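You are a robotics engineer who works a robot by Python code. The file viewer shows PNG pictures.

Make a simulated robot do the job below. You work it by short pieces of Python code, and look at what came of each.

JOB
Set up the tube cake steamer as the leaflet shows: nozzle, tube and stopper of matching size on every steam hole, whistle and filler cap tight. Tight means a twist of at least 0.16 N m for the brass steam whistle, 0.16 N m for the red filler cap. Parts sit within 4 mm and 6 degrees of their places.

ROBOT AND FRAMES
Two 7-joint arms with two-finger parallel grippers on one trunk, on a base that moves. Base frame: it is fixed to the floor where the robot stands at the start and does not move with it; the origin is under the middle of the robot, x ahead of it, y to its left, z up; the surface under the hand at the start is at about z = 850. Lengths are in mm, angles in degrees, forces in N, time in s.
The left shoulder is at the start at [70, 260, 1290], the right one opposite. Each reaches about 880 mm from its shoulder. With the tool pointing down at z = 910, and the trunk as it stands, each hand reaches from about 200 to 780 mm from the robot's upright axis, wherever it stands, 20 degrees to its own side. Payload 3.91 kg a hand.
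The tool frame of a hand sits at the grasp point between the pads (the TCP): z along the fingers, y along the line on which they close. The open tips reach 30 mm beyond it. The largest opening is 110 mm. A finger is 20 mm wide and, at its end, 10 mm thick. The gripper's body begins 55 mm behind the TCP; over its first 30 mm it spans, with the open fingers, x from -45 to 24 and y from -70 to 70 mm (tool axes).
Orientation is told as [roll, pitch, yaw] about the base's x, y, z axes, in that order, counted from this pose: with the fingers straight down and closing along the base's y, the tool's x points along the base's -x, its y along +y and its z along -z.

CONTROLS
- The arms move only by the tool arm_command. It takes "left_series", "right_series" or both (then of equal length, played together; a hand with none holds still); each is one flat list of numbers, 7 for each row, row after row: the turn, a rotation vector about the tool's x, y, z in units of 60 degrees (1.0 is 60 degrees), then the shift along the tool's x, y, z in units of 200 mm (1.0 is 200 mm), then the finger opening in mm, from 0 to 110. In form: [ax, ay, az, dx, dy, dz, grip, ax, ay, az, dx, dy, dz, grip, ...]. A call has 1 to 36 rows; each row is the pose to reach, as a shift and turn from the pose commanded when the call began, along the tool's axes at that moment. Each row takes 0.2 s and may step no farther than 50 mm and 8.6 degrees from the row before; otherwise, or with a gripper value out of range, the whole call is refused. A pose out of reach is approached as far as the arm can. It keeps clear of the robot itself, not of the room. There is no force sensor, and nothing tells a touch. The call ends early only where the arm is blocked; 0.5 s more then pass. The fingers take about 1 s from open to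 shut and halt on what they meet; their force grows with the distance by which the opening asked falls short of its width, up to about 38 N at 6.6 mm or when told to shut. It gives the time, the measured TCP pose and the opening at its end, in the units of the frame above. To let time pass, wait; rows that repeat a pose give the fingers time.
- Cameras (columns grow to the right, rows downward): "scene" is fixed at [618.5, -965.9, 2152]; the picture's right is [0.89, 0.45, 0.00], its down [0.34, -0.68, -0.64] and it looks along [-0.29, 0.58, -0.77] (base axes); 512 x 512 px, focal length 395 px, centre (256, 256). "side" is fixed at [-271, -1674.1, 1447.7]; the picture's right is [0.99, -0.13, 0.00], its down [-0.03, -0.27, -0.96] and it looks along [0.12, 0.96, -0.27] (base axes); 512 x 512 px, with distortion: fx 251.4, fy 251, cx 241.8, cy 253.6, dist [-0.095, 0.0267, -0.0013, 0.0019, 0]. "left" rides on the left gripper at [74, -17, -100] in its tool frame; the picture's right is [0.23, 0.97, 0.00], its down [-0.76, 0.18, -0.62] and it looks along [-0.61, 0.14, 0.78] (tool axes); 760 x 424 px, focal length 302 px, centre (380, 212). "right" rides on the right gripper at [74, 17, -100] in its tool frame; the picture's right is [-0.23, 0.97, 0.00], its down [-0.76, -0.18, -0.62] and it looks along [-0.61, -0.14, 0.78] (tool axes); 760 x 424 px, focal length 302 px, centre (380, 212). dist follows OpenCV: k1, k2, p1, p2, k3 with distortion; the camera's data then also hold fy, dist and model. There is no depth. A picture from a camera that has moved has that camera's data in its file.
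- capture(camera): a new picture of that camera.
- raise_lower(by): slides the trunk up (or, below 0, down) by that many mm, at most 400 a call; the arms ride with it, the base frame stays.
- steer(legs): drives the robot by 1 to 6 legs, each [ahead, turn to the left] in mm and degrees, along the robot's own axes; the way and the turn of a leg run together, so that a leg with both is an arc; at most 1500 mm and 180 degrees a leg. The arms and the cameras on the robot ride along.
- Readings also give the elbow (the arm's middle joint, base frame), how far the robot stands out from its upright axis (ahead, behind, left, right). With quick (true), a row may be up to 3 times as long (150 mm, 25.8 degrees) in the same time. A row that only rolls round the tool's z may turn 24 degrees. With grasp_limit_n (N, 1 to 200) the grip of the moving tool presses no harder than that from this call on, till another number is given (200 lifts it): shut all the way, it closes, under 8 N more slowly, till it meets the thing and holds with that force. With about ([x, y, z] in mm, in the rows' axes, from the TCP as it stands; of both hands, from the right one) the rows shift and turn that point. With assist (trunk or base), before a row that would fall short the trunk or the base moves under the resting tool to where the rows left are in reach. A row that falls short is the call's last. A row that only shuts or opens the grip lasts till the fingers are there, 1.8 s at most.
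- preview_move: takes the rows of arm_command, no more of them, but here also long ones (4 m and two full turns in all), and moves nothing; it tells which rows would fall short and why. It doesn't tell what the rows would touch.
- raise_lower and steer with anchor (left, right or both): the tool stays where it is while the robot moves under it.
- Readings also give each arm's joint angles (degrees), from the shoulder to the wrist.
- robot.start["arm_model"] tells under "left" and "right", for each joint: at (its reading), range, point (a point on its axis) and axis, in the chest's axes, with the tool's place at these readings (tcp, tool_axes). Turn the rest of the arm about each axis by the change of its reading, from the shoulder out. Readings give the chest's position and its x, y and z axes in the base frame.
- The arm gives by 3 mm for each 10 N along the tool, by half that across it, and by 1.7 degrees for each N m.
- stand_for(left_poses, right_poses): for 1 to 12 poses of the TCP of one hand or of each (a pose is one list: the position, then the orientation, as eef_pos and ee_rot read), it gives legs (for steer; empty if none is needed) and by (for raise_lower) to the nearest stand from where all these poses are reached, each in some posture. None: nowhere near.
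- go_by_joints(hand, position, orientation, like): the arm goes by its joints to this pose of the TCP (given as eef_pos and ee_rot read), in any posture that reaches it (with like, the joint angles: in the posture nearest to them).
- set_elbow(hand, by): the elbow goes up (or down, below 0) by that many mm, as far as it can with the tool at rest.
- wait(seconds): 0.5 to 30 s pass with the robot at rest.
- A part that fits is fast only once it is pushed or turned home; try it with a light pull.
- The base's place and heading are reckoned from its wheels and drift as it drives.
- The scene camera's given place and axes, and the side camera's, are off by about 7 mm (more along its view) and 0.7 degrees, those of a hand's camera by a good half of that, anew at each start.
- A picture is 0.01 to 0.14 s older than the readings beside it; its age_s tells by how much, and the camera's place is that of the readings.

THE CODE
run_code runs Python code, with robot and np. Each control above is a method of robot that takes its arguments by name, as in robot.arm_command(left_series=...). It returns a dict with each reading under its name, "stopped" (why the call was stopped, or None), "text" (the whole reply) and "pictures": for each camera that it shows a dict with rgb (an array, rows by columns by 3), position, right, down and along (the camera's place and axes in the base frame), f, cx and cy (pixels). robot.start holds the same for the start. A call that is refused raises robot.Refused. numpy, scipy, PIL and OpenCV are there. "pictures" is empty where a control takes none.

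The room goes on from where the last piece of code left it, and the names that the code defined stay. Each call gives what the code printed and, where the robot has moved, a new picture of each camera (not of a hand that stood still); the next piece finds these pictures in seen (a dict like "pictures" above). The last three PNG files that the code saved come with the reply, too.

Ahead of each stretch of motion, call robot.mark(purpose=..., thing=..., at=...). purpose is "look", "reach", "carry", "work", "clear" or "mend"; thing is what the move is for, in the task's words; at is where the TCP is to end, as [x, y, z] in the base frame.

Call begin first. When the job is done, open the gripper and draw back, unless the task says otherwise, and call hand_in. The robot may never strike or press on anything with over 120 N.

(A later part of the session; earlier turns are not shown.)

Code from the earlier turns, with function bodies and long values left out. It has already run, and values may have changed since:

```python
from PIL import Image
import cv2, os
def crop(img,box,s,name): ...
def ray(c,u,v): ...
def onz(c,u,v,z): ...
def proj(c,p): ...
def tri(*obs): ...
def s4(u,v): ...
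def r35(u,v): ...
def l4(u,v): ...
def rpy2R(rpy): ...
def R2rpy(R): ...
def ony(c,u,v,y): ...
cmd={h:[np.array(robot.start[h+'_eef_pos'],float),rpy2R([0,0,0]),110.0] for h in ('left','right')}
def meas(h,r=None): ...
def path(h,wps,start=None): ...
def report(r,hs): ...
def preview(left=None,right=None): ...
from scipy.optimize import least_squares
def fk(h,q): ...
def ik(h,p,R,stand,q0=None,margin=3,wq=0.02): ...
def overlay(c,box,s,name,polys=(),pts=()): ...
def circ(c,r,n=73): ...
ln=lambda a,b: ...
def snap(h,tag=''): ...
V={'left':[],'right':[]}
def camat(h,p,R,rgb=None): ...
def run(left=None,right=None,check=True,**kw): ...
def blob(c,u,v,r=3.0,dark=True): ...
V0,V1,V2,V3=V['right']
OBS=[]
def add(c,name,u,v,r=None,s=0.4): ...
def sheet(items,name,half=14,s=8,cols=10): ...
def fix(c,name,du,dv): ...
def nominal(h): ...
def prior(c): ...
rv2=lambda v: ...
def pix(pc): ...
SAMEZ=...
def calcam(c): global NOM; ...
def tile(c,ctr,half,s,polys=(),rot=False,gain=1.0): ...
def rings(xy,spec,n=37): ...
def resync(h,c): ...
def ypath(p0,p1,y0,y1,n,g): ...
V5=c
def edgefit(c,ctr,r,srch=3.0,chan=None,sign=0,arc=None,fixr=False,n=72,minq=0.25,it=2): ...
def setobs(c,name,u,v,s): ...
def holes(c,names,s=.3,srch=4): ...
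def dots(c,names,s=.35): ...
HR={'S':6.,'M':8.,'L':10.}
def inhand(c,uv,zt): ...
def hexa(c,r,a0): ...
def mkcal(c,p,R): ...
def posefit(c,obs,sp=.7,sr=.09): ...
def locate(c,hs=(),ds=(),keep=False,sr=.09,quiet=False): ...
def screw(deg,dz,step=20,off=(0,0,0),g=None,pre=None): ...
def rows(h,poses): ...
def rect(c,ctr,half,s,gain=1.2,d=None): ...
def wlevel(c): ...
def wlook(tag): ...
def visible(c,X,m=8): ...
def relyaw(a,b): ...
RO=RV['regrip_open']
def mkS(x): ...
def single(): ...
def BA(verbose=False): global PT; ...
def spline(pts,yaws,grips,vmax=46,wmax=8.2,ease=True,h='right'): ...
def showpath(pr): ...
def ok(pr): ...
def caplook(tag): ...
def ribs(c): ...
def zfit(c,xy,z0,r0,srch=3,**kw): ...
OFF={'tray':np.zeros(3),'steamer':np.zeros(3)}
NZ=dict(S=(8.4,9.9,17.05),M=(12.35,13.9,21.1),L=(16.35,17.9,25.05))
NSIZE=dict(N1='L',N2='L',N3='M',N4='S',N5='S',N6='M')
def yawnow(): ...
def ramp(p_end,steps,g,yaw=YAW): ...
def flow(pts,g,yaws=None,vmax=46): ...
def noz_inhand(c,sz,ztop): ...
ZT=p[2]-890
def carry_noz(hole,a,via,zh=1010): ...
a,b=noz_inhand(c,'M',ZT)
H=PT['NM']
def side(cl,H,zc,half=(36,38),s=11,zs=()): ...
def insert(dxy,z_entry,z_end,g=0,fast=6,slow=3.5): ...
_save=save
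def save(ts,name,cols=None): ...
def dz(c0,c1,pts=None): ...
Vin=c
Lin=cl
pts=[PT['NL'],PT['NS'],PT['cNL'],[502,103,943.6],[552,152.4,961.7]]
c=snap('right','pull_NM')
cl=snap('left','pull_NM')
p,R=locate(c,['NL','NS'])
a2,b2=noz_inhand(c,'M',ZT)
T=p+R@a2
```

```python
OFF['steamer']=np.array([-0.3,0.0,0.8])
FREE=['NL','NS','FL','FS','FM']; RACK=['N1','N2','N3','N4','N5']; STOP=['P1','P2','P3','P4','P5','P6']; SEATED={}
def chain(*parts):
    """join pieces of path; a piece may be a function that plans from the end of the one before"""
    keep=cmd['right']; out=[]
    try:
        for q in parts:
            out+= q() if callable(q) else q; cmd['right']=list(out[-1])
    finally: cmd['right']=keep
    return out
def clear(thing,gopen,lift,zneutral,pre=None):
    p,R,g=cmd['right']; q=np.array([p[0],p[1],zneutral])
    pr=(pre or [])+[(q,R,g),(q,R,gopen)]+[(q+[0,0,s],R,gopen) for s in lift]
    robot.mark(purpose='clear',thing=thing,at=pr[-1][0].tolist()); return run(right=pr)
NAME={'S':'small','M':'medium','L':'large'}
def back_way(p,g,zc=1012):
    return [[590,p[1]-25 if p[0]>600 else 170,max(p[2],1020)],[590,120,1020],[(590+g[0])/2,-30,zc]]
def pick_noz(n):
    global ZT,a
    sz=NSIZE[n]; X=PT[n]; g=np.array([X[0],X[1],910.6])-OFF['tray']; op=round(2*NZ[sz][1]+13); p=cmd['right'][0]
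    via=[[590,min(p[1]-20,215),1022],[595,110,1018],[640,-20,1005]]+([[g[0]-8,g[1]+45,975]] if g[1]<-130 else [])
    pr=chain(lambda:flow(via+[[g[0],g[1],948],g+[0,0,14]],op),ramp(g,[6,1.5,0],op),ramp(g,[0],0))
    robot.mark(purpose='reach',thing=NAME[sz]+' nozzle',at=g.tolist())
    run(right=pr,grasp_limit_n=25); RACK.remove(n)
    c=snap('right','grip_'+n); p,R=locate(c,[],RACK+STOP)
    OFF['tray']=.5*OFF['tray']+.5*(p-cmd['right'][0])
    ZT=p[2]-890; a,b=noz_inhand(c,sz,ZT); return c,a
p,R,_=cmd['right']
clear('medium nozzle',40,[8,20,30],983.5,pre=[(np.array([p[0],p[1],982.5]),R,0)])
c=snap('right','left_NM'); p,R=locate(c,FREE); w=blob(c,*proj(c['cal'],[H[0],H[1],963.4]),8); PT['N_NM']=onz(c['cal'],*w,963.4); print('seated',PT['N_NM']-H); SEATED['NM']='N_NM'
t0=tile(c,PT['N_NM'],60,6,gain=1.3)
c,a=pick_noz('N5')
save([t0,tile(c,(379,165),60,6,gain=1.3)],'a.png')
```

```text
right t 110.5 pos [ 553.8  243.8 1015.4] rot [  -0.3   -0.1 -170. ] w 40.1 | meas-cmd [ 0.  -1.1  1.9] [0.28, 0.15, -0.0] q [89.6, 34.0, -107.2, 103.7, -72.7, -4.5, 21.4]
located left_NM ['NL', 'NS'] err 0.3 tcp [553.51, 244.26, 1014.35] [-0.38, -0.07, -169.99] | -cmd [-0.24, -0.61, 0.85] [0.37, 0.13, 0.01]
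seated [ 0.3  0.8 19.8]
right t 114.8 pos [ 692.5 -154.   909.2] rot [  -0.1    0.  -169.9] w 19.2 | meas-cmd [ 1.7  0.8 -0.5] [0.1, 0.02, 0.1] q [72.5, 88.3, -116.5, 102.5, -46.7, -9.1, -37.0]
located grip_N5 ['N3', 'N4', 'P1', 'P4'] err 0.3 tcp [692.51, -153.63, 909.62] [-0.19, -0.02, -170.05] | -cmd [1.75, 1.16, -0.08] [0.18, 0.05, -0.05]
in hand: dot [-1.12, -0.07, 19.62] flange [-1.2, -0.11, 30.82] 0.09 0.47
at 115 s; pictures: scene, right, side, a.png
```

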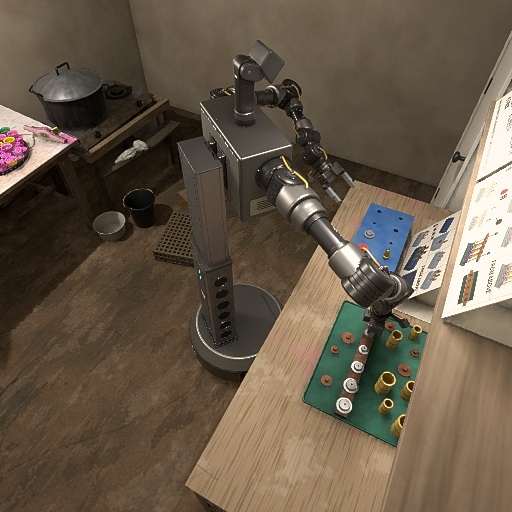

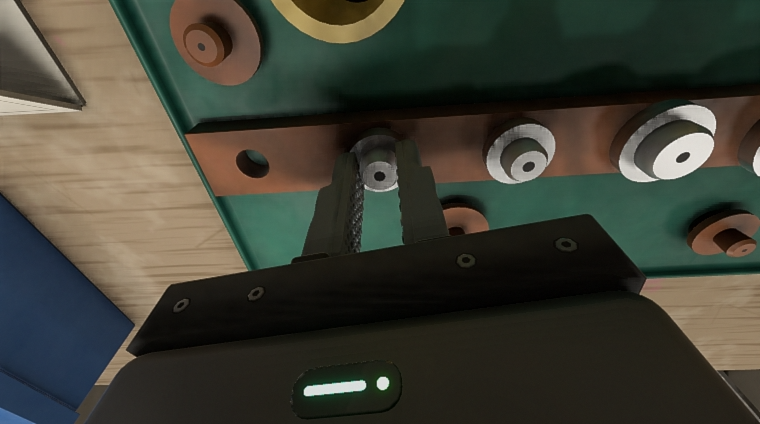

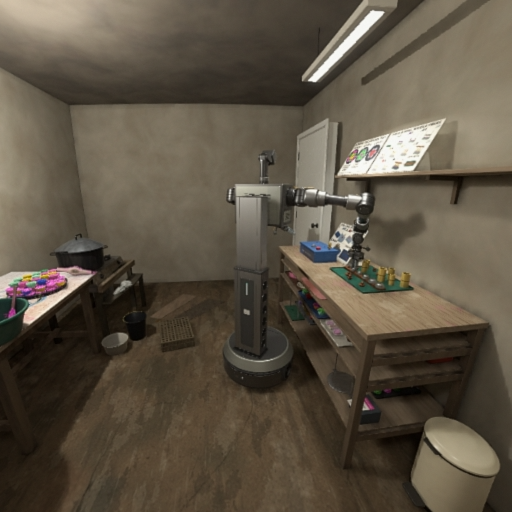

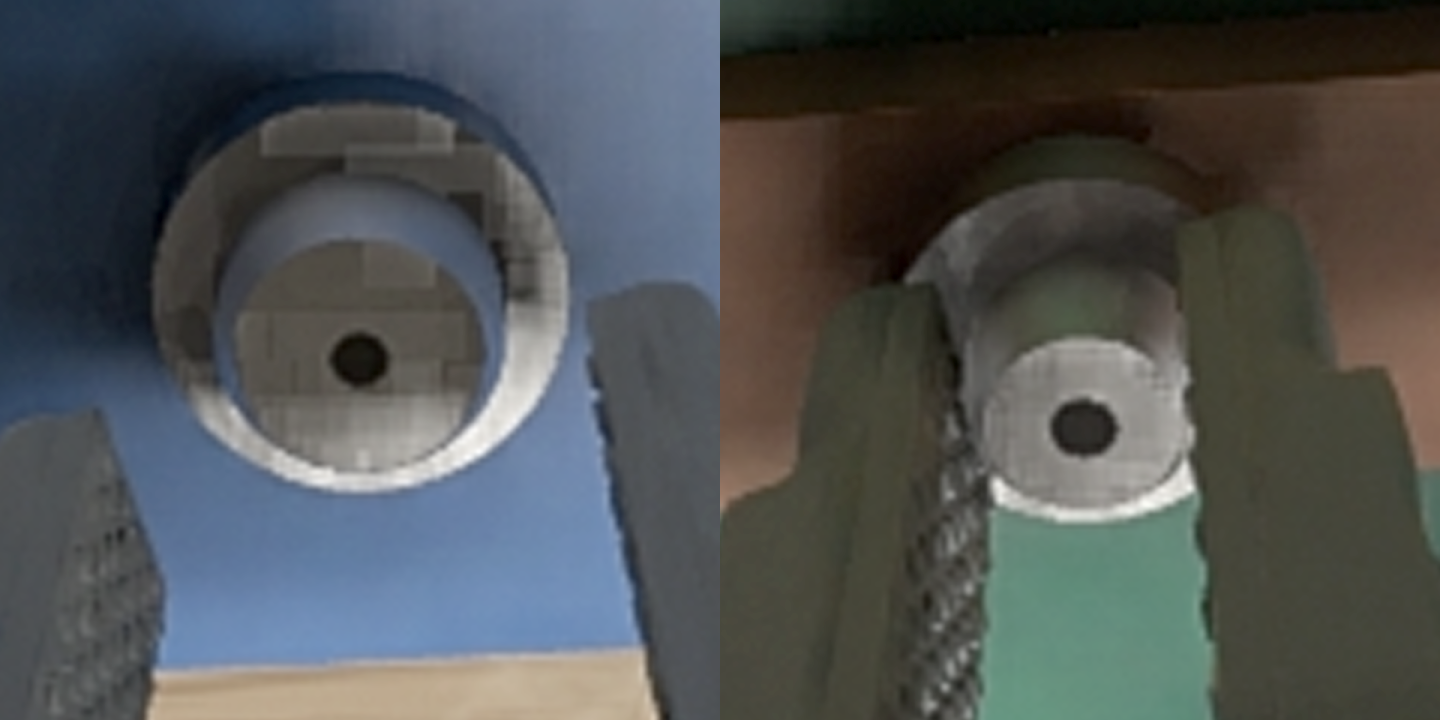

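```python
def lm(): return list(SEATED.values())
def place_noz(sz,hole):
    global a
    H=PT[hole]; p=cmd['right'][0]
    via=([[p[0]-10,p[1]+50,990]] if p[1]<-130 else [])+[[640,-10,1008],[592,135,1034]]+([[590,min(H[1]-35,215),1034]] if H[0]>600 else [])+([[H[0],H[1]-40,1032]] if H[1]>300 else [])
    pr,t=carry_noz(hole,a,via,zh=986.3+ZT)
    robot.mark(purpose='carry',thing=NAME[sz]+' nozzle',at=[t[0],t[1],963.4+ZT])
    run(right=pr); FREE.remove(hole)
    c=snap('right','hover_'+hole); cl=snap('left','hover_'+hole); p,R=locate(c,FREE,lm()); locate(cl,FREE+[hole],quiet=True)
    a1,b1=noz_inhand(c,sz,ZT); assert np.linalg.norm(a1-a)<1.0,'nozzle moved in the hand'
    e=(p+R@(a1+[0,0,30])-H)[:2]; off=p-cmd['right'][0]; print('stem - hole',e)
    OFF['steamer']=.6*OFF['steamer']+.4*off
    t1=side(cl,H,968,(30,32),8); assert np.linalg.norm(e)<3.5
    zs=963.4+ZT-OFF['steamer'][2]
    run(right=insert(-e*.85,zs+17.5,zs-2,fast=5.5,slow=4))
    c=snap('right','in_'+hole); cl=snap('left','in_'+hole); p,R=locate(c,FREE,lm()); locate(cl,FREE,quiet=True)
    a2,b2=noz_inhand(c,sz,ZT); T=p+R@a2; print('top',T,'from hole',T-H)
    ts=[t1,side(cl,H,968,(30,32),8)]
    if abs(T[2]-963.4)>1.2 or np.linalg.norm(a2-a1)>1.2:
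        save(ts+[tile(c,T,64,4,gain=1.3)],'a.png'); raise RuntimeError('not seated')
    clear(NAME[sz]+' nozzle',round(2*NZ[sz][1]+13),[8,20,32],zs)
    c=snap('right','left_'+hole); locate(c,FREE,lm()); w=blob(c,*proj(c['cal'],[T[0],T[1],963.4]),8)
    PT['N_'+hole]=onz(c['cal'],*w,963.4); SEATED[hole]='N_'+hole; print('seated',hole,PT['N_'+hole]-H)
    return ts+[tile(c,PT['N_'+hole],51,5,gain=1.3)]
save(place_noz('S','FS'),'a.png')
```

```text
right t 118.6 pos [ 647.6  244.  1006.3] rot [  -0.1    0.  -169.9] w 19.2 | meas-cmd [ 0.5 -0.7  1.2] [0.1, 0.02, 0.1] q [82.8, 38.4, -96.0, 84.8, -78.8, -4.7, -1.4]
located hover_FS ['NL', 'FL', 'FM'] err 0.4 tcp [648.19, 244.2, 1006.33] [-0.21, 0.0, -169.96] | -cmd [1.08, -0.51, 1.21] [0.21, 0.04, 0.04]
in hand: dot [-0.97, 0.02, 19.62] flange [-1.12, 0.03, 30.82] 0.25 0.26
stem - hole [ 1.5 -0.4]
right t 120.4 pos [645.5 245.7 983.9] rot [  -0.1    0.1 -169.9] w 19.2 | meas-cmd [-0.3  0.7  3.8] [0.12, -0.08, 0.1] q [84.7, 37.0, -104.8, 84.0, -71.6, -2.4, -0.5]
located in_FS ['FL', 'FM'] err 0.6 tcp [646.2, 244.96, 983.82] [-0.14, 0.12, -169.99] | -cmd [0.37, -0.07, 3.77] [0.16, -0.09, 0.01]
in hand: dot [-1.07, -0.01, 19.62] flange [-1.23, -0.13, 30.82] 0.15 0.51
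top [645.2 244.8 964.2] from hole [-0.5  0.3 20.6]
right t 121.9 pos [ 645.6  244.6 1015.3] rot [  -0.1    0.1 -169.9] w 33.3 | meas-cmd [-0.2 -0.4  1.2] [0.12, -0.08, 0.1] q [87.8, 38.0, -103.3, 87.1, -75.1, -1.1, 1.4]
located left_FS ['NL', 'FL', 'FM'] err 0.3 tcp [645.28, 244.79, 1015.64] [-0.17, 0.11, -169.98] | -cmd [-0.55, -0.24, 1.59] [0.19, -0.08, 0.02]
seated FS [ 0.  -0.6 19.8]
at 122 s; pictures: scene, right, side, a.png
```

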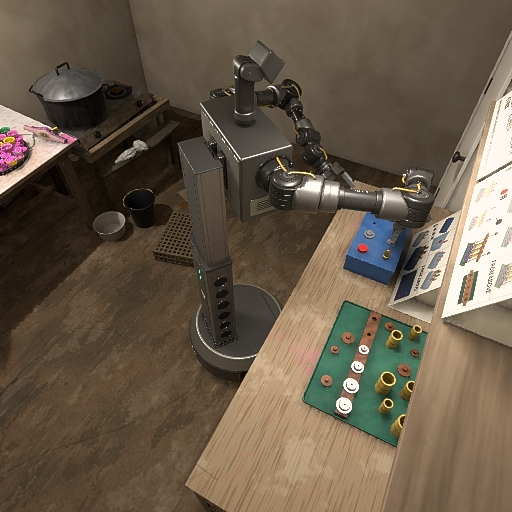

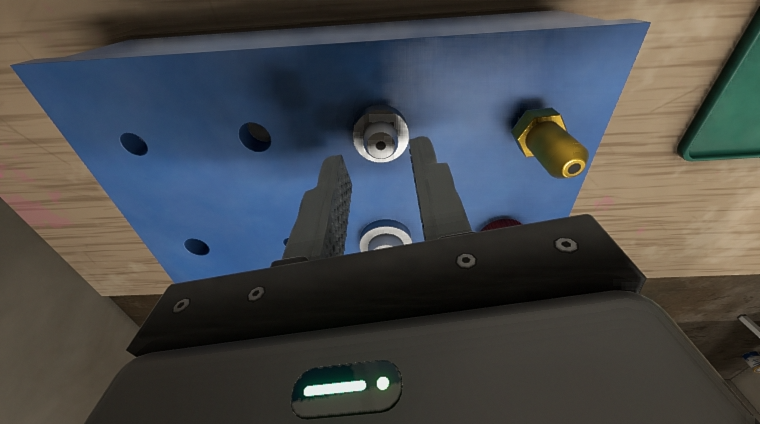

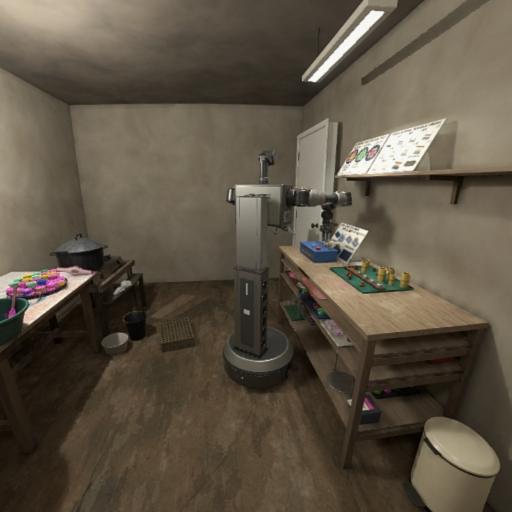

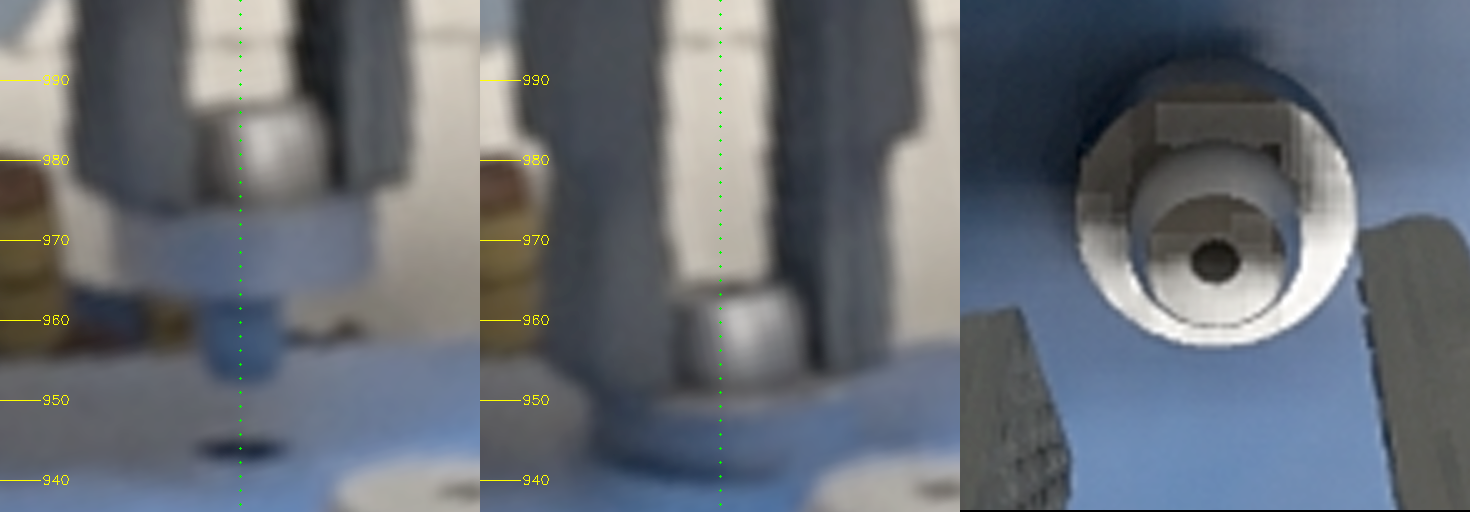

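```python
c=V['right'][-1]; w=blob(c,573.5,168.5,9); o,d=ray(c['cal'],*w); k=((PT['port'][:2]-o[:2])@d[:2])/(d[:2]@d[:2]); PT['N_W']=o+k*d; print('whistle tip',PT['N_W']); SEATED['W']='N_W'
c,a=pick_noz('N4'); save(place_noz('S','NS'),'a.png')
c,a=pick_noz('N3'); save(place_noz('M','FM'),'b.png')
```

```text
whistle tip [ 645.9  152.8 1000.6]
right t 126.7 pos [ 691.7 -225.7  910.8] rot [   0.    -0.1 -169.9] w 19.1 | meas-cmd [0.5 1.4 0.6] [-0.02, 0.1, 0.1] q [68.6, 96.4, -115.8, 100.7, -43.1, -5.4, -46.4]
located grip_N4 ['N2', 'N3', 'P4'] err 0.6 tcp [691.59, -225.91, 910.2] [-0.09, -0.12, -170.0] | -cmd [0.35, 1.18, 0.01] [0.07, 0.14, 0.0]
in hand: dot [0.23, -0.02, 20.2] flange [0.17, 0.08, 31.4] 0.15 0.43
right t 131.0 pos [ 549.8  324.4 1005.6] rot [   0.     0.1 -169.8] w 19.1 | meas-cmd [-1.4  0.1  0.1] [0.02, -0.1, 0.2] q [89.8, 21.7, -111.0, 85.0, -68.9, 1.6, 15.9]
located hover_NS ['NL', 'N_NM'] err 0.2 tcp [550.4, 324.68, 1004.98] [-0.03, 0.08, -169.88] | -cmd [-0.81, 0.36, -0.56] [0.04, -0.08, 0.12]
in hand: dot [0.15, -0.01, 20.2] flange [0.29, 0.33, 31.4] 0.19 0.32
stem - hole [-1.1  0.6]
right t 132.6 pos [551.6 325.3 985.4] rot [  -0.1    0.1 -169.9] w 19.1 | meas-cmd [-0.5  1.5  4.2] [0.12, -0.08, 0.1] q [87.5, 21.4, -111.5, 83.1, -67.2, 0.3, 14.5]
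located in_NS ['NL', 'N_NM'] err 0.3 tcp [551.6, 323.95, 983.97] [-0.2, 0.04, -169.94] | -cmd [-0.51, 0.13, 2.73] [0.21, -0.0, 0.06]
in hand: dot [0.1, -0.02, 20.2] flange [0.15, 0.09, 31.4] 0.21 0.46
top [551.7 324.1 963.8] from hole [ 0.  -0.1 20.2]
right t 134.1 pos [ 550.9  323.2 1016.9] rot [  -0.1    0.  -169.9] w 33.1 | meas-cmd [-1.2 -0.6  1.7] [0.1, 0.02, 0.1] q [90.6, 22.4, -109.9, 86.1, -70.3, 1.8, 16.3]
located left_NS ['NL', 'N_NM'] err 0.3 tcp [551.59, 322.77, 1015.73] [-0.13, 0.01, -169.95] | -cmd [-0.52, -1.05, 0.49] [0.13, 0.01, 0.05]
seated NS [ 0.1 -0.2 19.8]
right t 139.4 pos [ 694.2 -298.7  911.3] rot [   0.1    0.3 -169.9] w 27.3 | meas-cmd [1.7 0.4 0.9] [-0.05, -0.31, 0.1] q [87.2, 103.0, -134.9, 92.8, -42.2, -1.6, -58.8]
located grip_N3 ['N1', 'N2', 'P3'] err 0.4 tcp [693.57, -298.71, 910.08] [0.04, 0.29, -169.95] | -cmd [1.05, 0.38, -0.31] [0.01, -0.29, 0.05]
in hand: dot [-0.15, 0.02, 20.08] flange [-0.22, 0.07, 31.28] 0.18 0.32
right t 144.5 pos [ 644.1  406.2 1008.2] rot [  -0.3    0.  -170. ] w 27.3 | meas-cmd [-1.6  1.7  2.2] [0.3, 0.05, -0.0] q [87.1, 4.3, -123.1, 33.3, -67.3, 25.6, -12.6]
located hover_FM ['FL'] err 0.1 tcp [644.5, 405.07, 1007.83] [-0.31, -0.03, -170.02] | -cmd [-1.18, 0.58, 1.81] [0.3, 0.08, -0.02]
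in hand: dot [-0.14, 0.08, 20.08] flange [-0.07, 0.04, 31.28] 0.38 0.25
stem - hole [-1.   0.8]
right t 146.2 pos [646.1 403.9 985.8] rot [  -0.3    0.1 -170. ] w 27.3 | meas-cmd [-0.5  0.1  5.3] [0.31, -0.05, 0.0] q [84.2, 2.4, -126.1, 28.6, -64.8, 28.1, -13.2]
located in_FM ['FL', 'N_FS'] err 3.1 tcp [646.46, 403.53, 984.31] [-0.41, 0.11, -169.93] | -cmd [-0.11, -0.31, 3.77] [0.42, -0.04, 0.07]
in hand: dot [-0.11, 0.07, 20.08] flange [-0.31, 0.02, 31.28] 0.17 0.36
top [646.4 403.6 964.2] from hole [ 1.  -0.9 20.6]
right t 147.7 pos [ 647.1  402.8 1015.3] rot [  -0.2    0.1 -170. ] w 41.2 | meas-cmd [ 0.5 -1.   0.8] [0.21, -0.06, 0.0] q [88.0, 5.4, -121.8, 35.1, -68.3, 24.4, -12.5]
located left_FM ['FL', 'N_FS'] err 1.9 tcp [646.9, 402.22, 1015.07] [-0.26, 0.09, -169.99] | -cmd [0.33, -1.61, 0.53] [0.27, -0.04, 0.01]
seated FM [ 0.8 -0.6 19.8]
at 148 s; pictures: scene, right, side, a.png, b.png
```

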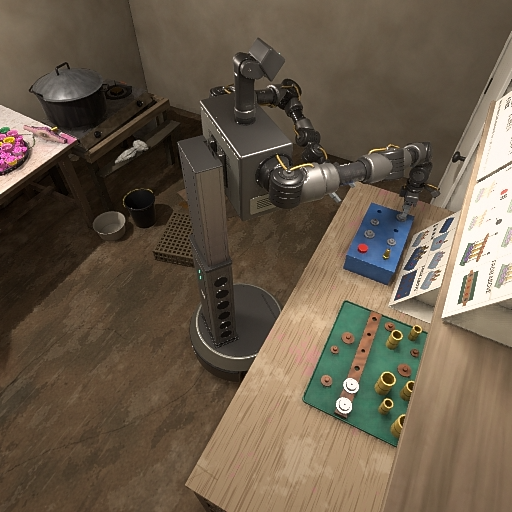

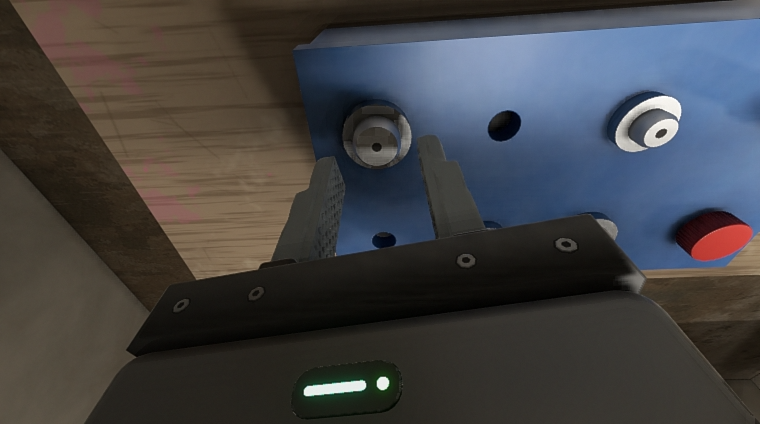

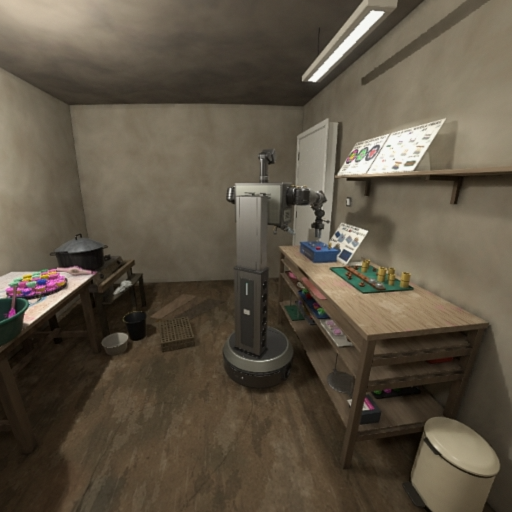

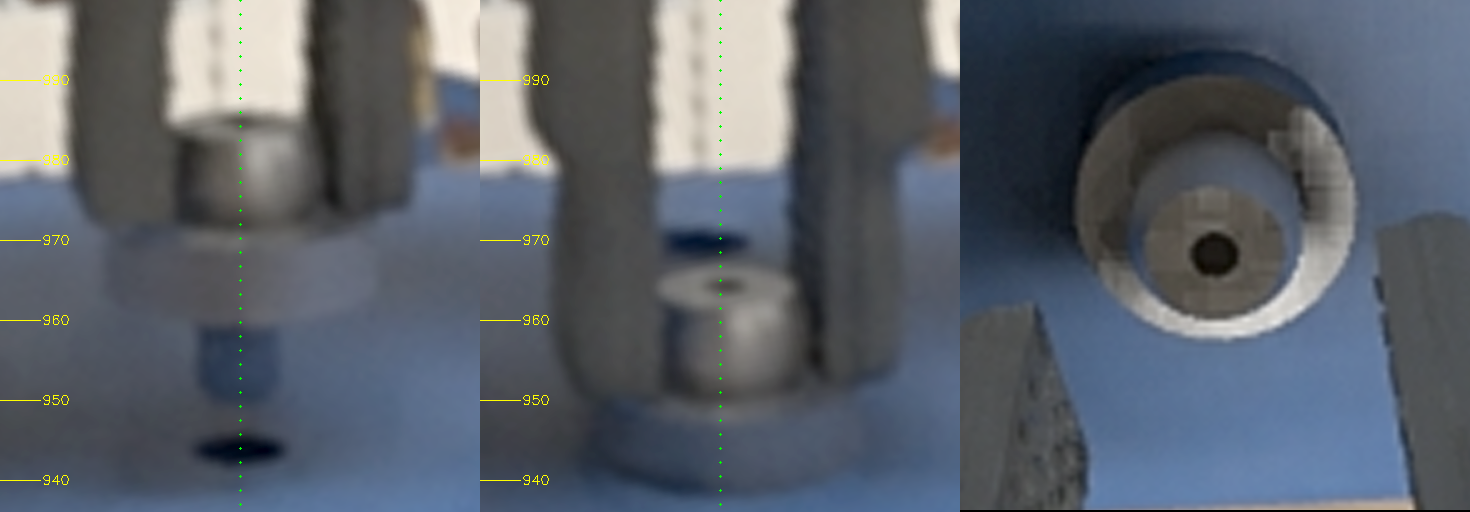

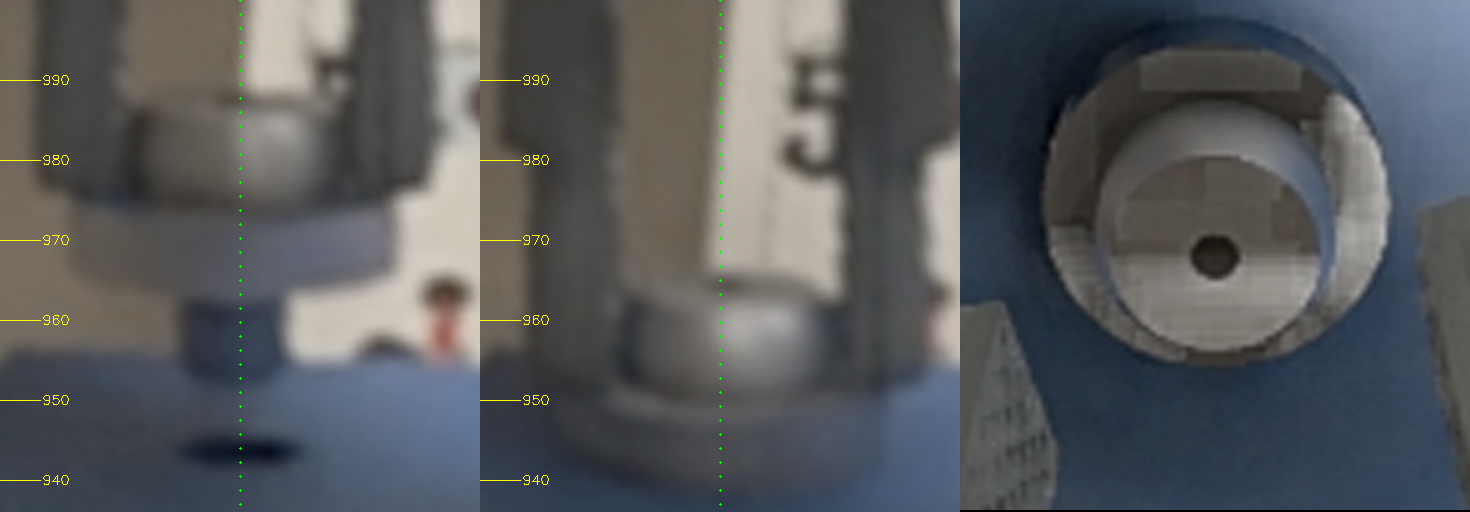

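```python
ZN=963.8
for h in ('NM','FS','NS','FM'):
    c=[v for v in V['right'] if v['tag']=='left_'+h][0]; uv=proj(c['cal'],PT['N_'+h]); PT['N_'+h]=onz(c['cal'],*uv,ZN)
OFF['steamer']=np.array([-0.15,0,0.9]); OFF['tray']=np.array([1.0,0.7,0.0])
def place_noz(sz,hole):
    global a
    H=PT[hole]; p=cmd['right'][0]
    via=([[p[0]-10,p[1]+50,990]] if p[1]<-130 else [])+[[640,-10,1008],[592,135,1034]]+([[590,min(H[1]-35,215),1034]] if H[0]>600 else [])+([[H[0],H[1]-40,1032]] if H[1]>300 else [])
    pr,t=carry_noz(hole,a,via,zh=986.3+ZT)
    robot.mark(purpose='carry',thing=NAME[sz]+' nozzle',at=[t[0],t[1],ZN+ZT])
    run(right=pr); FREE.remove(hole)
    c=snap('right','hover_'+hole); cl=snap('left','hover_'+hole); p,R=locate(c,FREE,lm()); locate(cl,FREE+[hole],quiet=True)
    a1,b1=noz_inhand(c,sz,ZT); assert np.linalg.norm(a1-a)<1.0,'nozzle moved in the hand'
    e=(p+R@(a1+[0,0,30])-H)[:2]; print('stem - hole',e)
    t1=side(cl,H,968,(32,32),8); assert np.linalg.norm(e)<3.5
    zs=ZN+ZT-OFF['steamer'][2]
    run(right=insert(-e*.25,zs+17.5,zs-2,fast=3,slow=4.5))
    c=snap('right','in_'+hole); cl=snap('left','in_'+hole); p,R=locate(c,FREE,lm()); locate(cl,FREE,lm(),quiet=True)
    a2,b2=noz_inhand(c,sz,ZT); T=p+R@a2; print('top',T,'from hole',T-H)
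    ts=[t1,side(cl,H,968,(32,32),8)]
    if abs(T[2]-ZN)>1.3 or np.linalg.norm(a2-a1)>1.2:
        save(ts+[tile(c,T,64,4,gain=1.3)],'a.png'); raise RuntimeError('not seated')
    clear(NAME[sz]+' nozzle',round(2*NZ[sz][1]+13),[8,20,32],zs)
    c=snap('right','left_'+hole); locate(c,FREE,lm()); w=blob(c,*proj(c['cal'],[T[0],T[1],ZN]),8)
    PT['N_'+hole]=onz(c['cal'],*w,ZN); SEATED[hole]='N_'+hole; print('seated',hole,PT['N_'+hole]-H)
    return ts+[tile(c,PT['N_'+hole],64,4,gain=1.3)]
c,a=pick_noz('N2'); save(place_noz('L','NL'),'a.png')
c,a=pick_noz('N1'); save(place_noz('L','FL'),'b.png')
```

```text
right t 153.2 pos [ 693.8 -371.   910.5] rot [  -0.2    0.1 -170.1] w 35.5 | meas-cmd [ 0.6 -0.2 -0.1] [0.21, -0.06, -0.1] q [87.5, 108.9, -133.9, 84.9, -43.7, 4.6, -70.0]
located grip_N2 ['N1', 'P3'] err 0.3 tcp [693.74, -370.69, 909.81] [-0.18, 0.09, -170.11] | -cmd [0.51, 0.11, -0.79] [0.19, -0.05, -0.11]
in hand: dot [-0.27, -0.03, 19.81] flange [-0.32, 0.06, 31.01] 0.1 0.44
right t 158.7 pos [ 552.8  405.6 1005.8] rot [  -0.1    0.  -170.1] w 35.5 | meas-cmd [0.9 1.5 0.6] [0.1, 0.02, -0.1] q [84.8, 9.4, -100.3, 56.5, -77.9, 1.8, 0.2]
located hover_NL ['N_NM', 'N_NS'] err 0.4 tcp [553.03, 404.79, 1005.03] [-0.06, 0.04, -170.11] | -cmd [1.18, 0.67, -0.17] [0.07, -0.03, -0.11]
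in hand: dot [-0.21, -0.02, 19.81] flange [-0.37, -0.25, 31.01] 0.29 0.32
stem - hole [1.4 0.7]
right t 160.4 pos [551.9 404.  984.5] rot [  -0.3    0.1 -170.1] w 35.5 | meas-cmd [0.4 0.1 3.8] [0.31, -0.05, -0.1] q [85.5, 8.6, -107.6, 57.1, -72.0, 5.9, 2.6]
located in_NL ['N_NM', 'N_NS'] err 0.3 tcp [551.92, 403.78, 983.81] [-0.26, 0.07, -170.09] | -cmd [0.42, -0.16, 3.1] [0.27, -0.03, -0.09]
in hand: dot [-0.22, -0.03, 19.81] flange [-0.33, -0.1, 31.01] 0.19 0.6
top [551.7 403.9 964. ] from hole [ 0.3 -0.2 20.4]
right t 161.9 pos [ 552.6  405.2 1016.2] rot [  -0.3    0.1 -170.1] w 49.2 | meas-cmd [1.1 1.3 1.5] [0.31, -0.05, -0.1] q [90.1, 9.2, -110.6, 61.6, -71.6, 9.6, 6.4]
located left_NL ['N_NM', 'N_NS'] err 0.3 tcp [551.51, 404.3, 1016.15] [-0.27, 0.09, -170.09] | -cmd [0.01, 0.36, 1.44] [0.28, -0.04, -0.09]
seated NL [ 0.1  0.  20.2]
right t 167.9 pos [ 694.4 -443.5  911.2] rot [  -0.3    0.  -170.1] w 35.3 | meas-cmd [ 0.2 -1.1  0.2] [0.3, 0.05, -0.1] q [100.1, 114.6, -137.1, 70.3, -52.6, 8.1, -87.4]
located grip_N1 ['P3'] err 0.2 tcp [694.61, -443.07, 910.62] [-0.19, -0.06, -170.05] | -cmd [0.44, -0.63, -0.37] [0.18, 0.09, -0.05]
in hand: dot [0.72, -0.03, 20.62] flange [0.64, -0.05, 31.82] 0.1 0.43
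right t 173.3 pos [ 643.7  324.6 1007.2] rot [  -0.2   -0.1 -170.1] w 35.3 | meas-cmd [-1.2  0.3  1.2] [0.18, 0.13, -0.1] q [92.9, 23.2, -117.6, 69.8, -65.7, 11.4, 0.8]
located hover_FL ['N_FS', 'N_FM'] err 0.5 tcp [644.28, 325.17, 1006.34] [-0.22, -0.06, -170.04] | -cmd [-0.64, 0.84, 0.32] [0.2, 0.1, -0.04]
in hand: dot [0.82, 0.01, 20.62] flange [0.74, -0.07, 31.82] 0.23 0.33
stem - hole [-0.5  1. ]
right t 175.0 pos [646.4 324.7 984.9] rot [  -0.1    0.  -170. ] w 35.3 | meas-cmd [1.4 0.6 3.4] [0.1, 0.02, -0.0] q [90.4, 22.6, -118.0, 67.4, -64.0, 10.8, -0.4]
located in_FL ['N_FS', 'N_FM'] err 0.4 tcp [645.99, 324.12, 984.4] [-0.16, -0.03, -169.96] | -cmd [0.94, 0.03, 2.87] [0.15, 0.05, 0.04]
in hand: dot [0.78, 0.0, 20.62] flange [0.74, -0.02, 31.82] 0.22 0.5
top [646.7 324.3 963.8] from hole [ 1.3 -0.2 20.2]
right t 176.9 pos [ 645.   324.2 1017.5] rot [  -0.1    0.  -170. ] w 49.0 | meas-cmd [-0.   0.1  2. ] [0.1, 0.02, -0.0] q [93.6, 23.7, -116.8, 70.4, -66.9, 11.5, 0.6]
located left_FL ['N_W', 'N_FM'] err 1.4 tcp [645.17, 323.85, 1016.17] [-0.06, -0.01, -170.23] | -cmd [0.13, -0.24, 0.64] [0.05, 0.02, -0.23]
seated FL [ 0.7  0.1 20.2]
at 177 s; pictures: scene, right, side, a.png, b.png
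```

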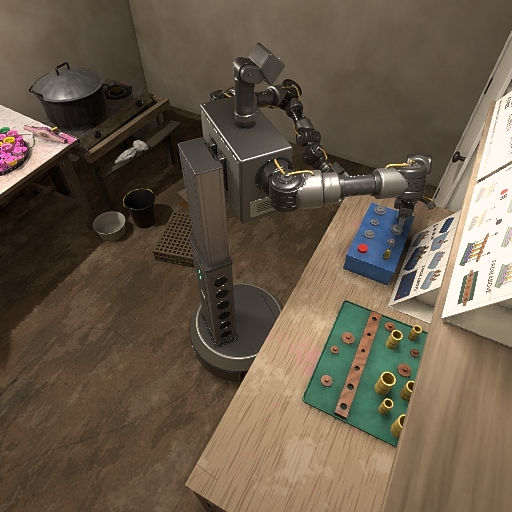

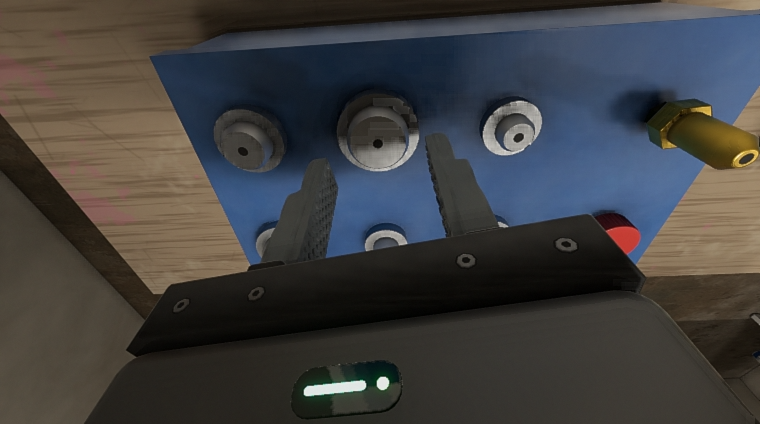

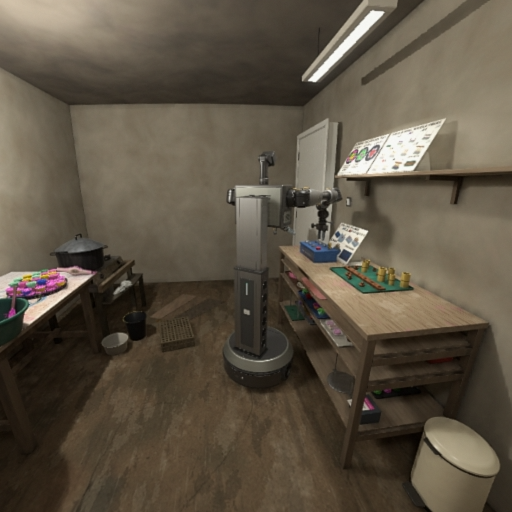

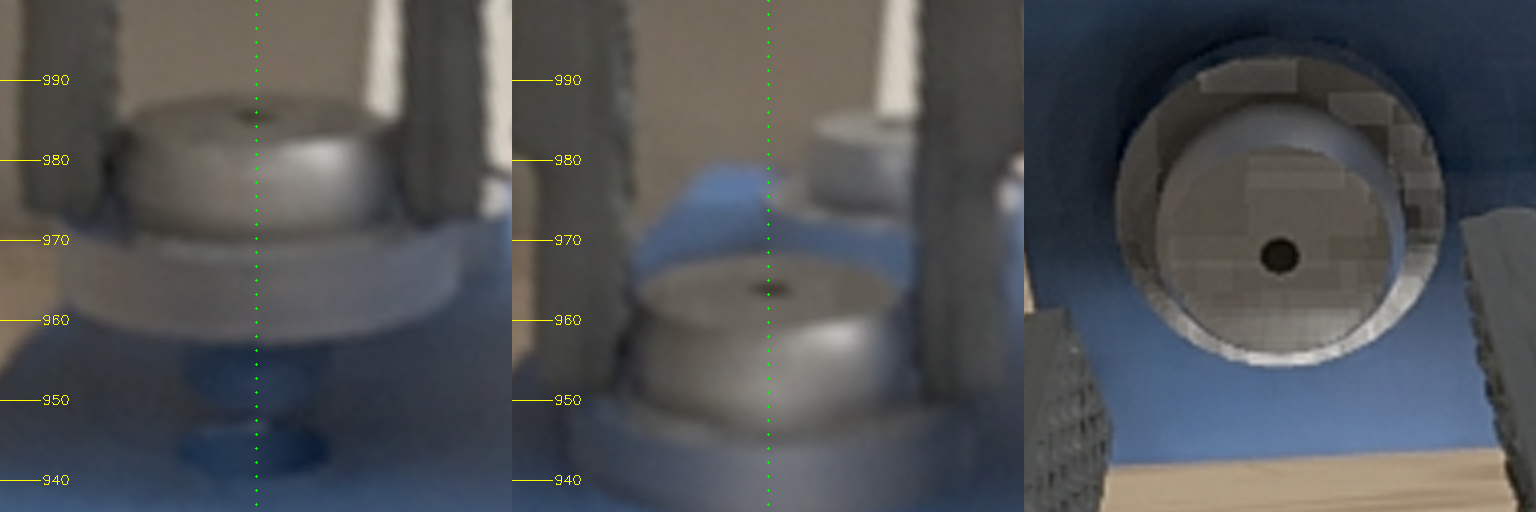

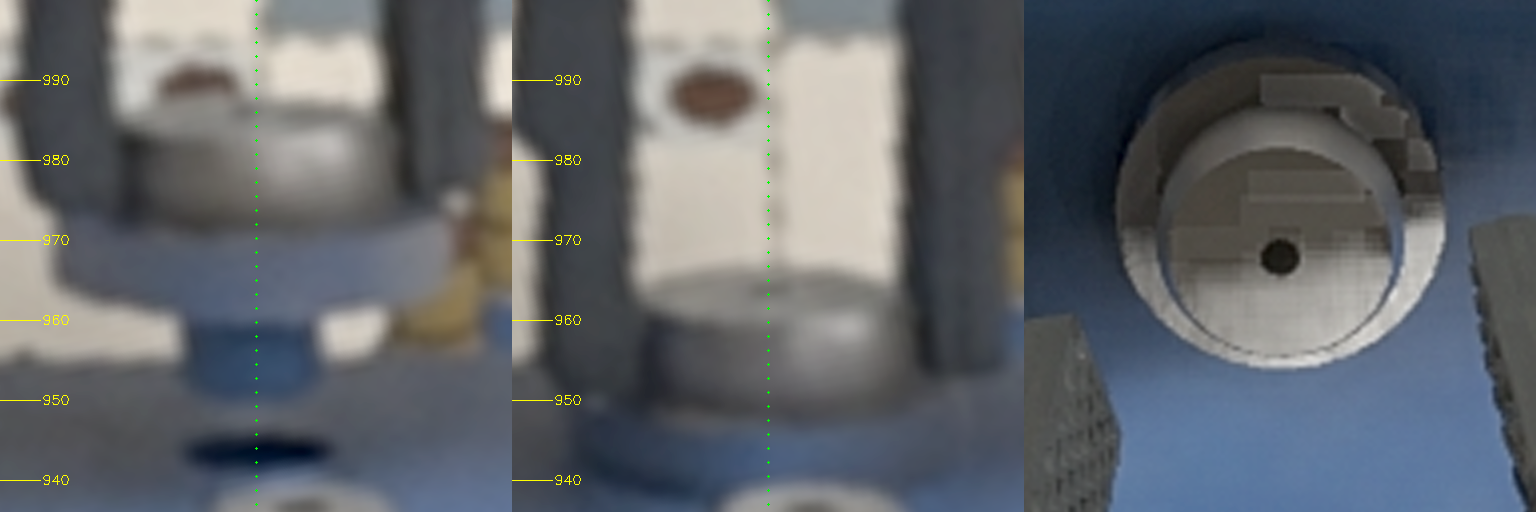

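```python
RV={c['tag']:c for c in V['right']}; tags=[c['tag'] for c in V['right']]
# add the steamer views to the fit: holes while free, nozzle dots once released
order=['NM','FS','NS','FM','NL','FL']
for i,c in enumerate(V['right']):
    if not c['tag'].startswith(('left_','hover_','in_')) or i<tags.index('hover_NM'): continue
    free=[h for h in order if i<tags.index('hover_'+h)]; seat=['N_'+h for h in order if i>=tags.index('left_'+h)]+['N_W']
    cc=c['cal']
    for n in free:
        if visible(c,PT[n],12):
            try: ct,r_,e,fr=edgefit(c,PT[n],HR[n[1]],2.5,chan=[0,.3,1],sign=1,it=3)
            except Exception: continue
            if fr>.75 and abs(r_-HR[n[1]])<.4: setobs(c,n,*proj(cc,ct),.3)
    for n in seat:
        if visible(c,PT[n]):
            uv=proj(cc,PT[n]); d=np.linalg.norm(PT[n]-cc['position']); w=np.array(blob(c,*uv,3.6*302/d))
            if np.linalg.norm(w-uv)<4: setobs(c,n,*w,.35)
SAMEZ.append(['N_'+h for h in order])
BA(True)
```

```text
cost 100.4 n 276 right [75.8, 18.04, -108.88] [-0.21, 0.19, 0.15] sd [0.24, 0.13, 0.69, 0.03, 0.06, 0.04] left [75.01, -19.42, -102.43] [0.01, 0.02, 0.17] odo [-0.02, -0.09, 0.76] finger [9.56, 0.84, 0.42]
right None [-0.04, 0.07, -0.18, 0.0, 0.01, 0.02]
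right tray1 [-1.23, 0.21, -0.2, 0.02, 0.08, -0.03]
right tray1 [-0.6, -0.28, 0.46, -0.0, 0.03, -0.04]
right pre_whistle [0.29, -0.31, -0.23, -0.02, -0.01, -0.01]
right steamer0 [0.0, 0.11, 0.26, 0.03, 0.01, -0.0]
left None [0.04, -0.07, 0.19, 0.0, -0.01, 0.0]
left post0 [-0.02, 0.01, -0.14, 0.01, 0.01, -0.01]
right grip_whistle [0.36, 0.3, -0.21, -0.01, -0.0, 0.0]
right hover_port [0.65, -0.09, 0.15, -0.03, -0.02, -0.02]
right screw7 [-0.41, 0.24, 0.48, 0.01, 0.02, -0.08]
right screw10 [-0.24, 0.84, 0.51, 0.0, 0.01, 0.01]
right screw11 [0.25, -0.16, 0.15, 0.03, -0.01, 0.02]
right on_port [0.23, 0.12, -0.0, -0.04, -0.03, 0.06]
right regrip_open [0.44, -0.34, -0.17, 0.01, -0.01, -0.02]
right screw6 [-0.05, 0.3, -0.52, 0.01, 0.01, 0.07]
right screw9 [-0.97, -0.03, -0.7, -0.0, 0.02, 0.02]
right after_whistle [-0.08, -0.44, 0.96, 0.02, -0.05, 0.02]
right pre_cap [0.06, -0.01, 0.17, 0.0, 0.01, 0.01]
right hover_neck [0.28, 0.94, -0.08, -0.01, -0.01, 0.01]
right hover_NM [-0.36, -0.28, -0.2, -0.01, 0.01, 0.03]
right in_NM [0.03, -0.69, -0.29, -0.01, -0.0, 0.0]
right left_NM [0.37, 0.09, -0.07, 0.01, -0.01, -0.01]
right hover_FS [-0.29, -0.12, 0.31, -0.01, 0.01, -0.03]
right in_FS [0.26, -0.64, -0.26, -0.0, -0.0, -0.01]
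right left_FS [0.48, 0.48, 0.07, 0.05, 0.01, 0.01]
right hover_NS [0.39, 0.38, 0.08, 0.0, -0.01, -0.02]
right in_NS [0.22, -1.02, -0.43, -0.02, -0.0, 0.01]
right left_NS [-0.23, 0.24, 0.01, -0.0, 0.0, -0.01]
right hover_FM [-0.0, -0.01, -0.02, 0.0, 0.0, 0.01]
right in_FM [0.02, 0.49, -0.41, 0.03, 0.0, 0.01]
right left_FM [-0.39, 0.06, 0.2, 0.01, 0.01, 0.01]
right hover_NL [0.37, -0.48, 0.03, -0.0, -0.0, 0.02]
right in_NL [0.01, 0.4, -0.16, 0.01, -0.0, 0.0]
right left_NL [-0.34, -0.34, 0.29, -0.01, 0.01, -0.01]
right hover_FL [-0.2, 0.3, 0.28, 0.0, 0.0, -0.01]
right in_FL [-0.33, -0.51, 0.3, -0.01, 0.0, -0.0]
right left_FL [0.59, 0.15, -0.52, -0.03, -0.02, -0.05]
N2 [ 694.1 -370.2  890. ] sd [0.4 0.3 0.8]
N3 [ 693.3 -298.1  890. ] sd [0.4 0.4 0.8]
N5 [ 691.5 -154.4  890. ] sd [0.3 0.4 0.8]
N6 [690.7 -82.5 890. ] sd [0.2 0.3 0.8]
P1 [ 616.  -385.7  881.1] sd [0.4 0.3 0.8]
P2 [ 601.7 -266.4  881.3] sd [0.3 0.4 0.8]
P3 [ 628.1 -200.8  881.1] sd [0.3 0.4 0.8]
P4 [751.2 -84.8 881.1] sd [0.3 0.3 0.8]
W [ 620.1 -450.4  899.8] sd [0.5 0.4 1.1]
port [645.9 152.8 963.4] sd [0.4 0.4 1.2]
cFR [695.5 103.5 943.6] sd [0.6 0.7 0.7]
N4 [ 692.5 -226.3  890. ] sd [0.3 0.5 0.8]
cNL [501.5 446.4 943.6] sd [0.5 0.6 0.7]
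cFL [695.1 446.3 943.6] sd [1.  1.  0.7]
FS [645.6 244.7 943.6] sd [0.2 0.2 0.7]
FL [645.4 324.8 943.6] sd [0.2 0.2 0.7]
FM [645.2 404.7 943.7] sd [0.2 0.3 0.7]
NS [551.4 324.5 943.6] sd [0.2 0.2 0.7]
NL [551.2 404.5 943.6] sd [0.2 0.3 0.7]
NM [551.7 244.4 943.6] sd [0.2 0.2 0.7]
N_NM [552.3 245.2 964.1] sd [0.3 0.3 0.8]
N_W [ 646.9  154.1 1001.8] sd [0.6 0.9 1.1]
N_FS [645.3 244.2 964.2] sd [0.2 0.3 0.8]
N_NS [551.9 324.1 964.1] sd [0.3 0.2 0.8]
N_FM [646.1 404.2 964.2] sd [0.3 0.3 0.8]
large [('tray1', 'cFR', [0.12, 0.93]), ('post0', 'cNL', [0.32, 0.83]), ('post0', 'cFL', [-0.94, -0.57]), ('post0', 'port', [0.29, 0.98]), ('after_whistle', 'P2', [-0.31, -1.15])]
fing [0.06, -0.2, -0.13, -0.35, 0.08, -0.11, 0.07, -0.08, -0.23, 0.02, -0.07, 0.5, -0.72, 0.4]
at 177 s; pictures: none, as the robot has not moved
```

```python
ZN=964.1; SEATED.pop('W'); OBS[:]=[o for o in OBS if o[1]!='N_W']
for h in ('NL','FL'):
    c=RV['left_'+h]; uv=[o[2:4] for o in OBS if o[0] is c and o[1]=='N_'+h][0]; PT['N_'+h]=onz(c['cal'],*uv,ZN); print(h,PT['N_'+h]-PT[h])
TU=dict(S2=[835.5,-85.9,917.5],M2=[774.7,-148.8,928],L1=[789.3,-322.7,938],M1=[866.2,-307.4,928],S1=[813.7,-390,918],L2=[869.8,-430,938]); TU={k:np.array(v,float) for k,v in TU.items()}
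TR=dict(S=(15,11),M=(19,15),L=(23,19))
views=dict(S2=[V1,V5,RV['screw9']],M2=[V5,RV['on_port'],RV['hover_neck']],L1=[V2,RO],M1=[V2],S1=[RV['pre_cap'],RV['grip_cap']],L2=[RV['pre_cap']])
ts=[]
for n,cs in views.items():
    for c in cs:
        X=TU[n]; ro,ri=TR[n[0]]
        try:
            ct,r_,e,fr=edgefit(c,X,ri,7 if n in('S1','L2') else 3,sign=1,it=4)
            print(n,c['tag'],'inner',ct,round(r_,2),round(e,2),round(fr,2))
        except Exception as ex: ct=X; print(n,'fail')
        d=np.linalg.norm(X-calcam(c)['position']); h=int(48*302/d)
        ts.append(tile(c,X-[0,0,18],h,190/h,rings(ct,[(ro,X[2]),(ri,X[2]),(ro,853.5)]),gain=1.2)[:376,:376])
save(ts,'a.png',4)
```

```text
NL [ 0.4 -0.3 20.5]
FL [ 1.  -0.  20.5]
S2 tray1 inner [836.5 -84.9 917.5] 10.81 0.1 1.0
S2 hover_port inner [836.3 -86.2 917.5] 10.62 0.1 1.0
S2 screw9 inner [836.7 -86.4 917.5] 10.77 0.1 1.0
M2 hover_port inner [ 776.1 -149.3  928. ] 14.73 0.09 1.0
M2 on_port inner [ 776.2 -149.7  928. ] 14.8 0.1 1.0
M2 hover_neck inner [ 776.6 -149.6  928. ] 14.75 0.1 1.0
L1 tray1 inner [ 789.3 -321.2  938. ] 18.88 0.09 1.0
L1 regrip_open inner [ 790.1 -323.4  938. ] 18.54 0.14 1.0
M1 tray1 inner [ 866.3 -306.3  928. ] 14.83 0.09 1.0
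S1 pre_cap inner [ 813.  -389.1  918. ] 10.98 0.07 0.32
S1 grip_cap inner [ 813.4 -389.2  918. ] 11.08 0.07 0.44
L2 pre_cap inner [ 872.4 -429.8  938. ] 19.09 0.07 0.44
at 177 s; pictures: a.png
```

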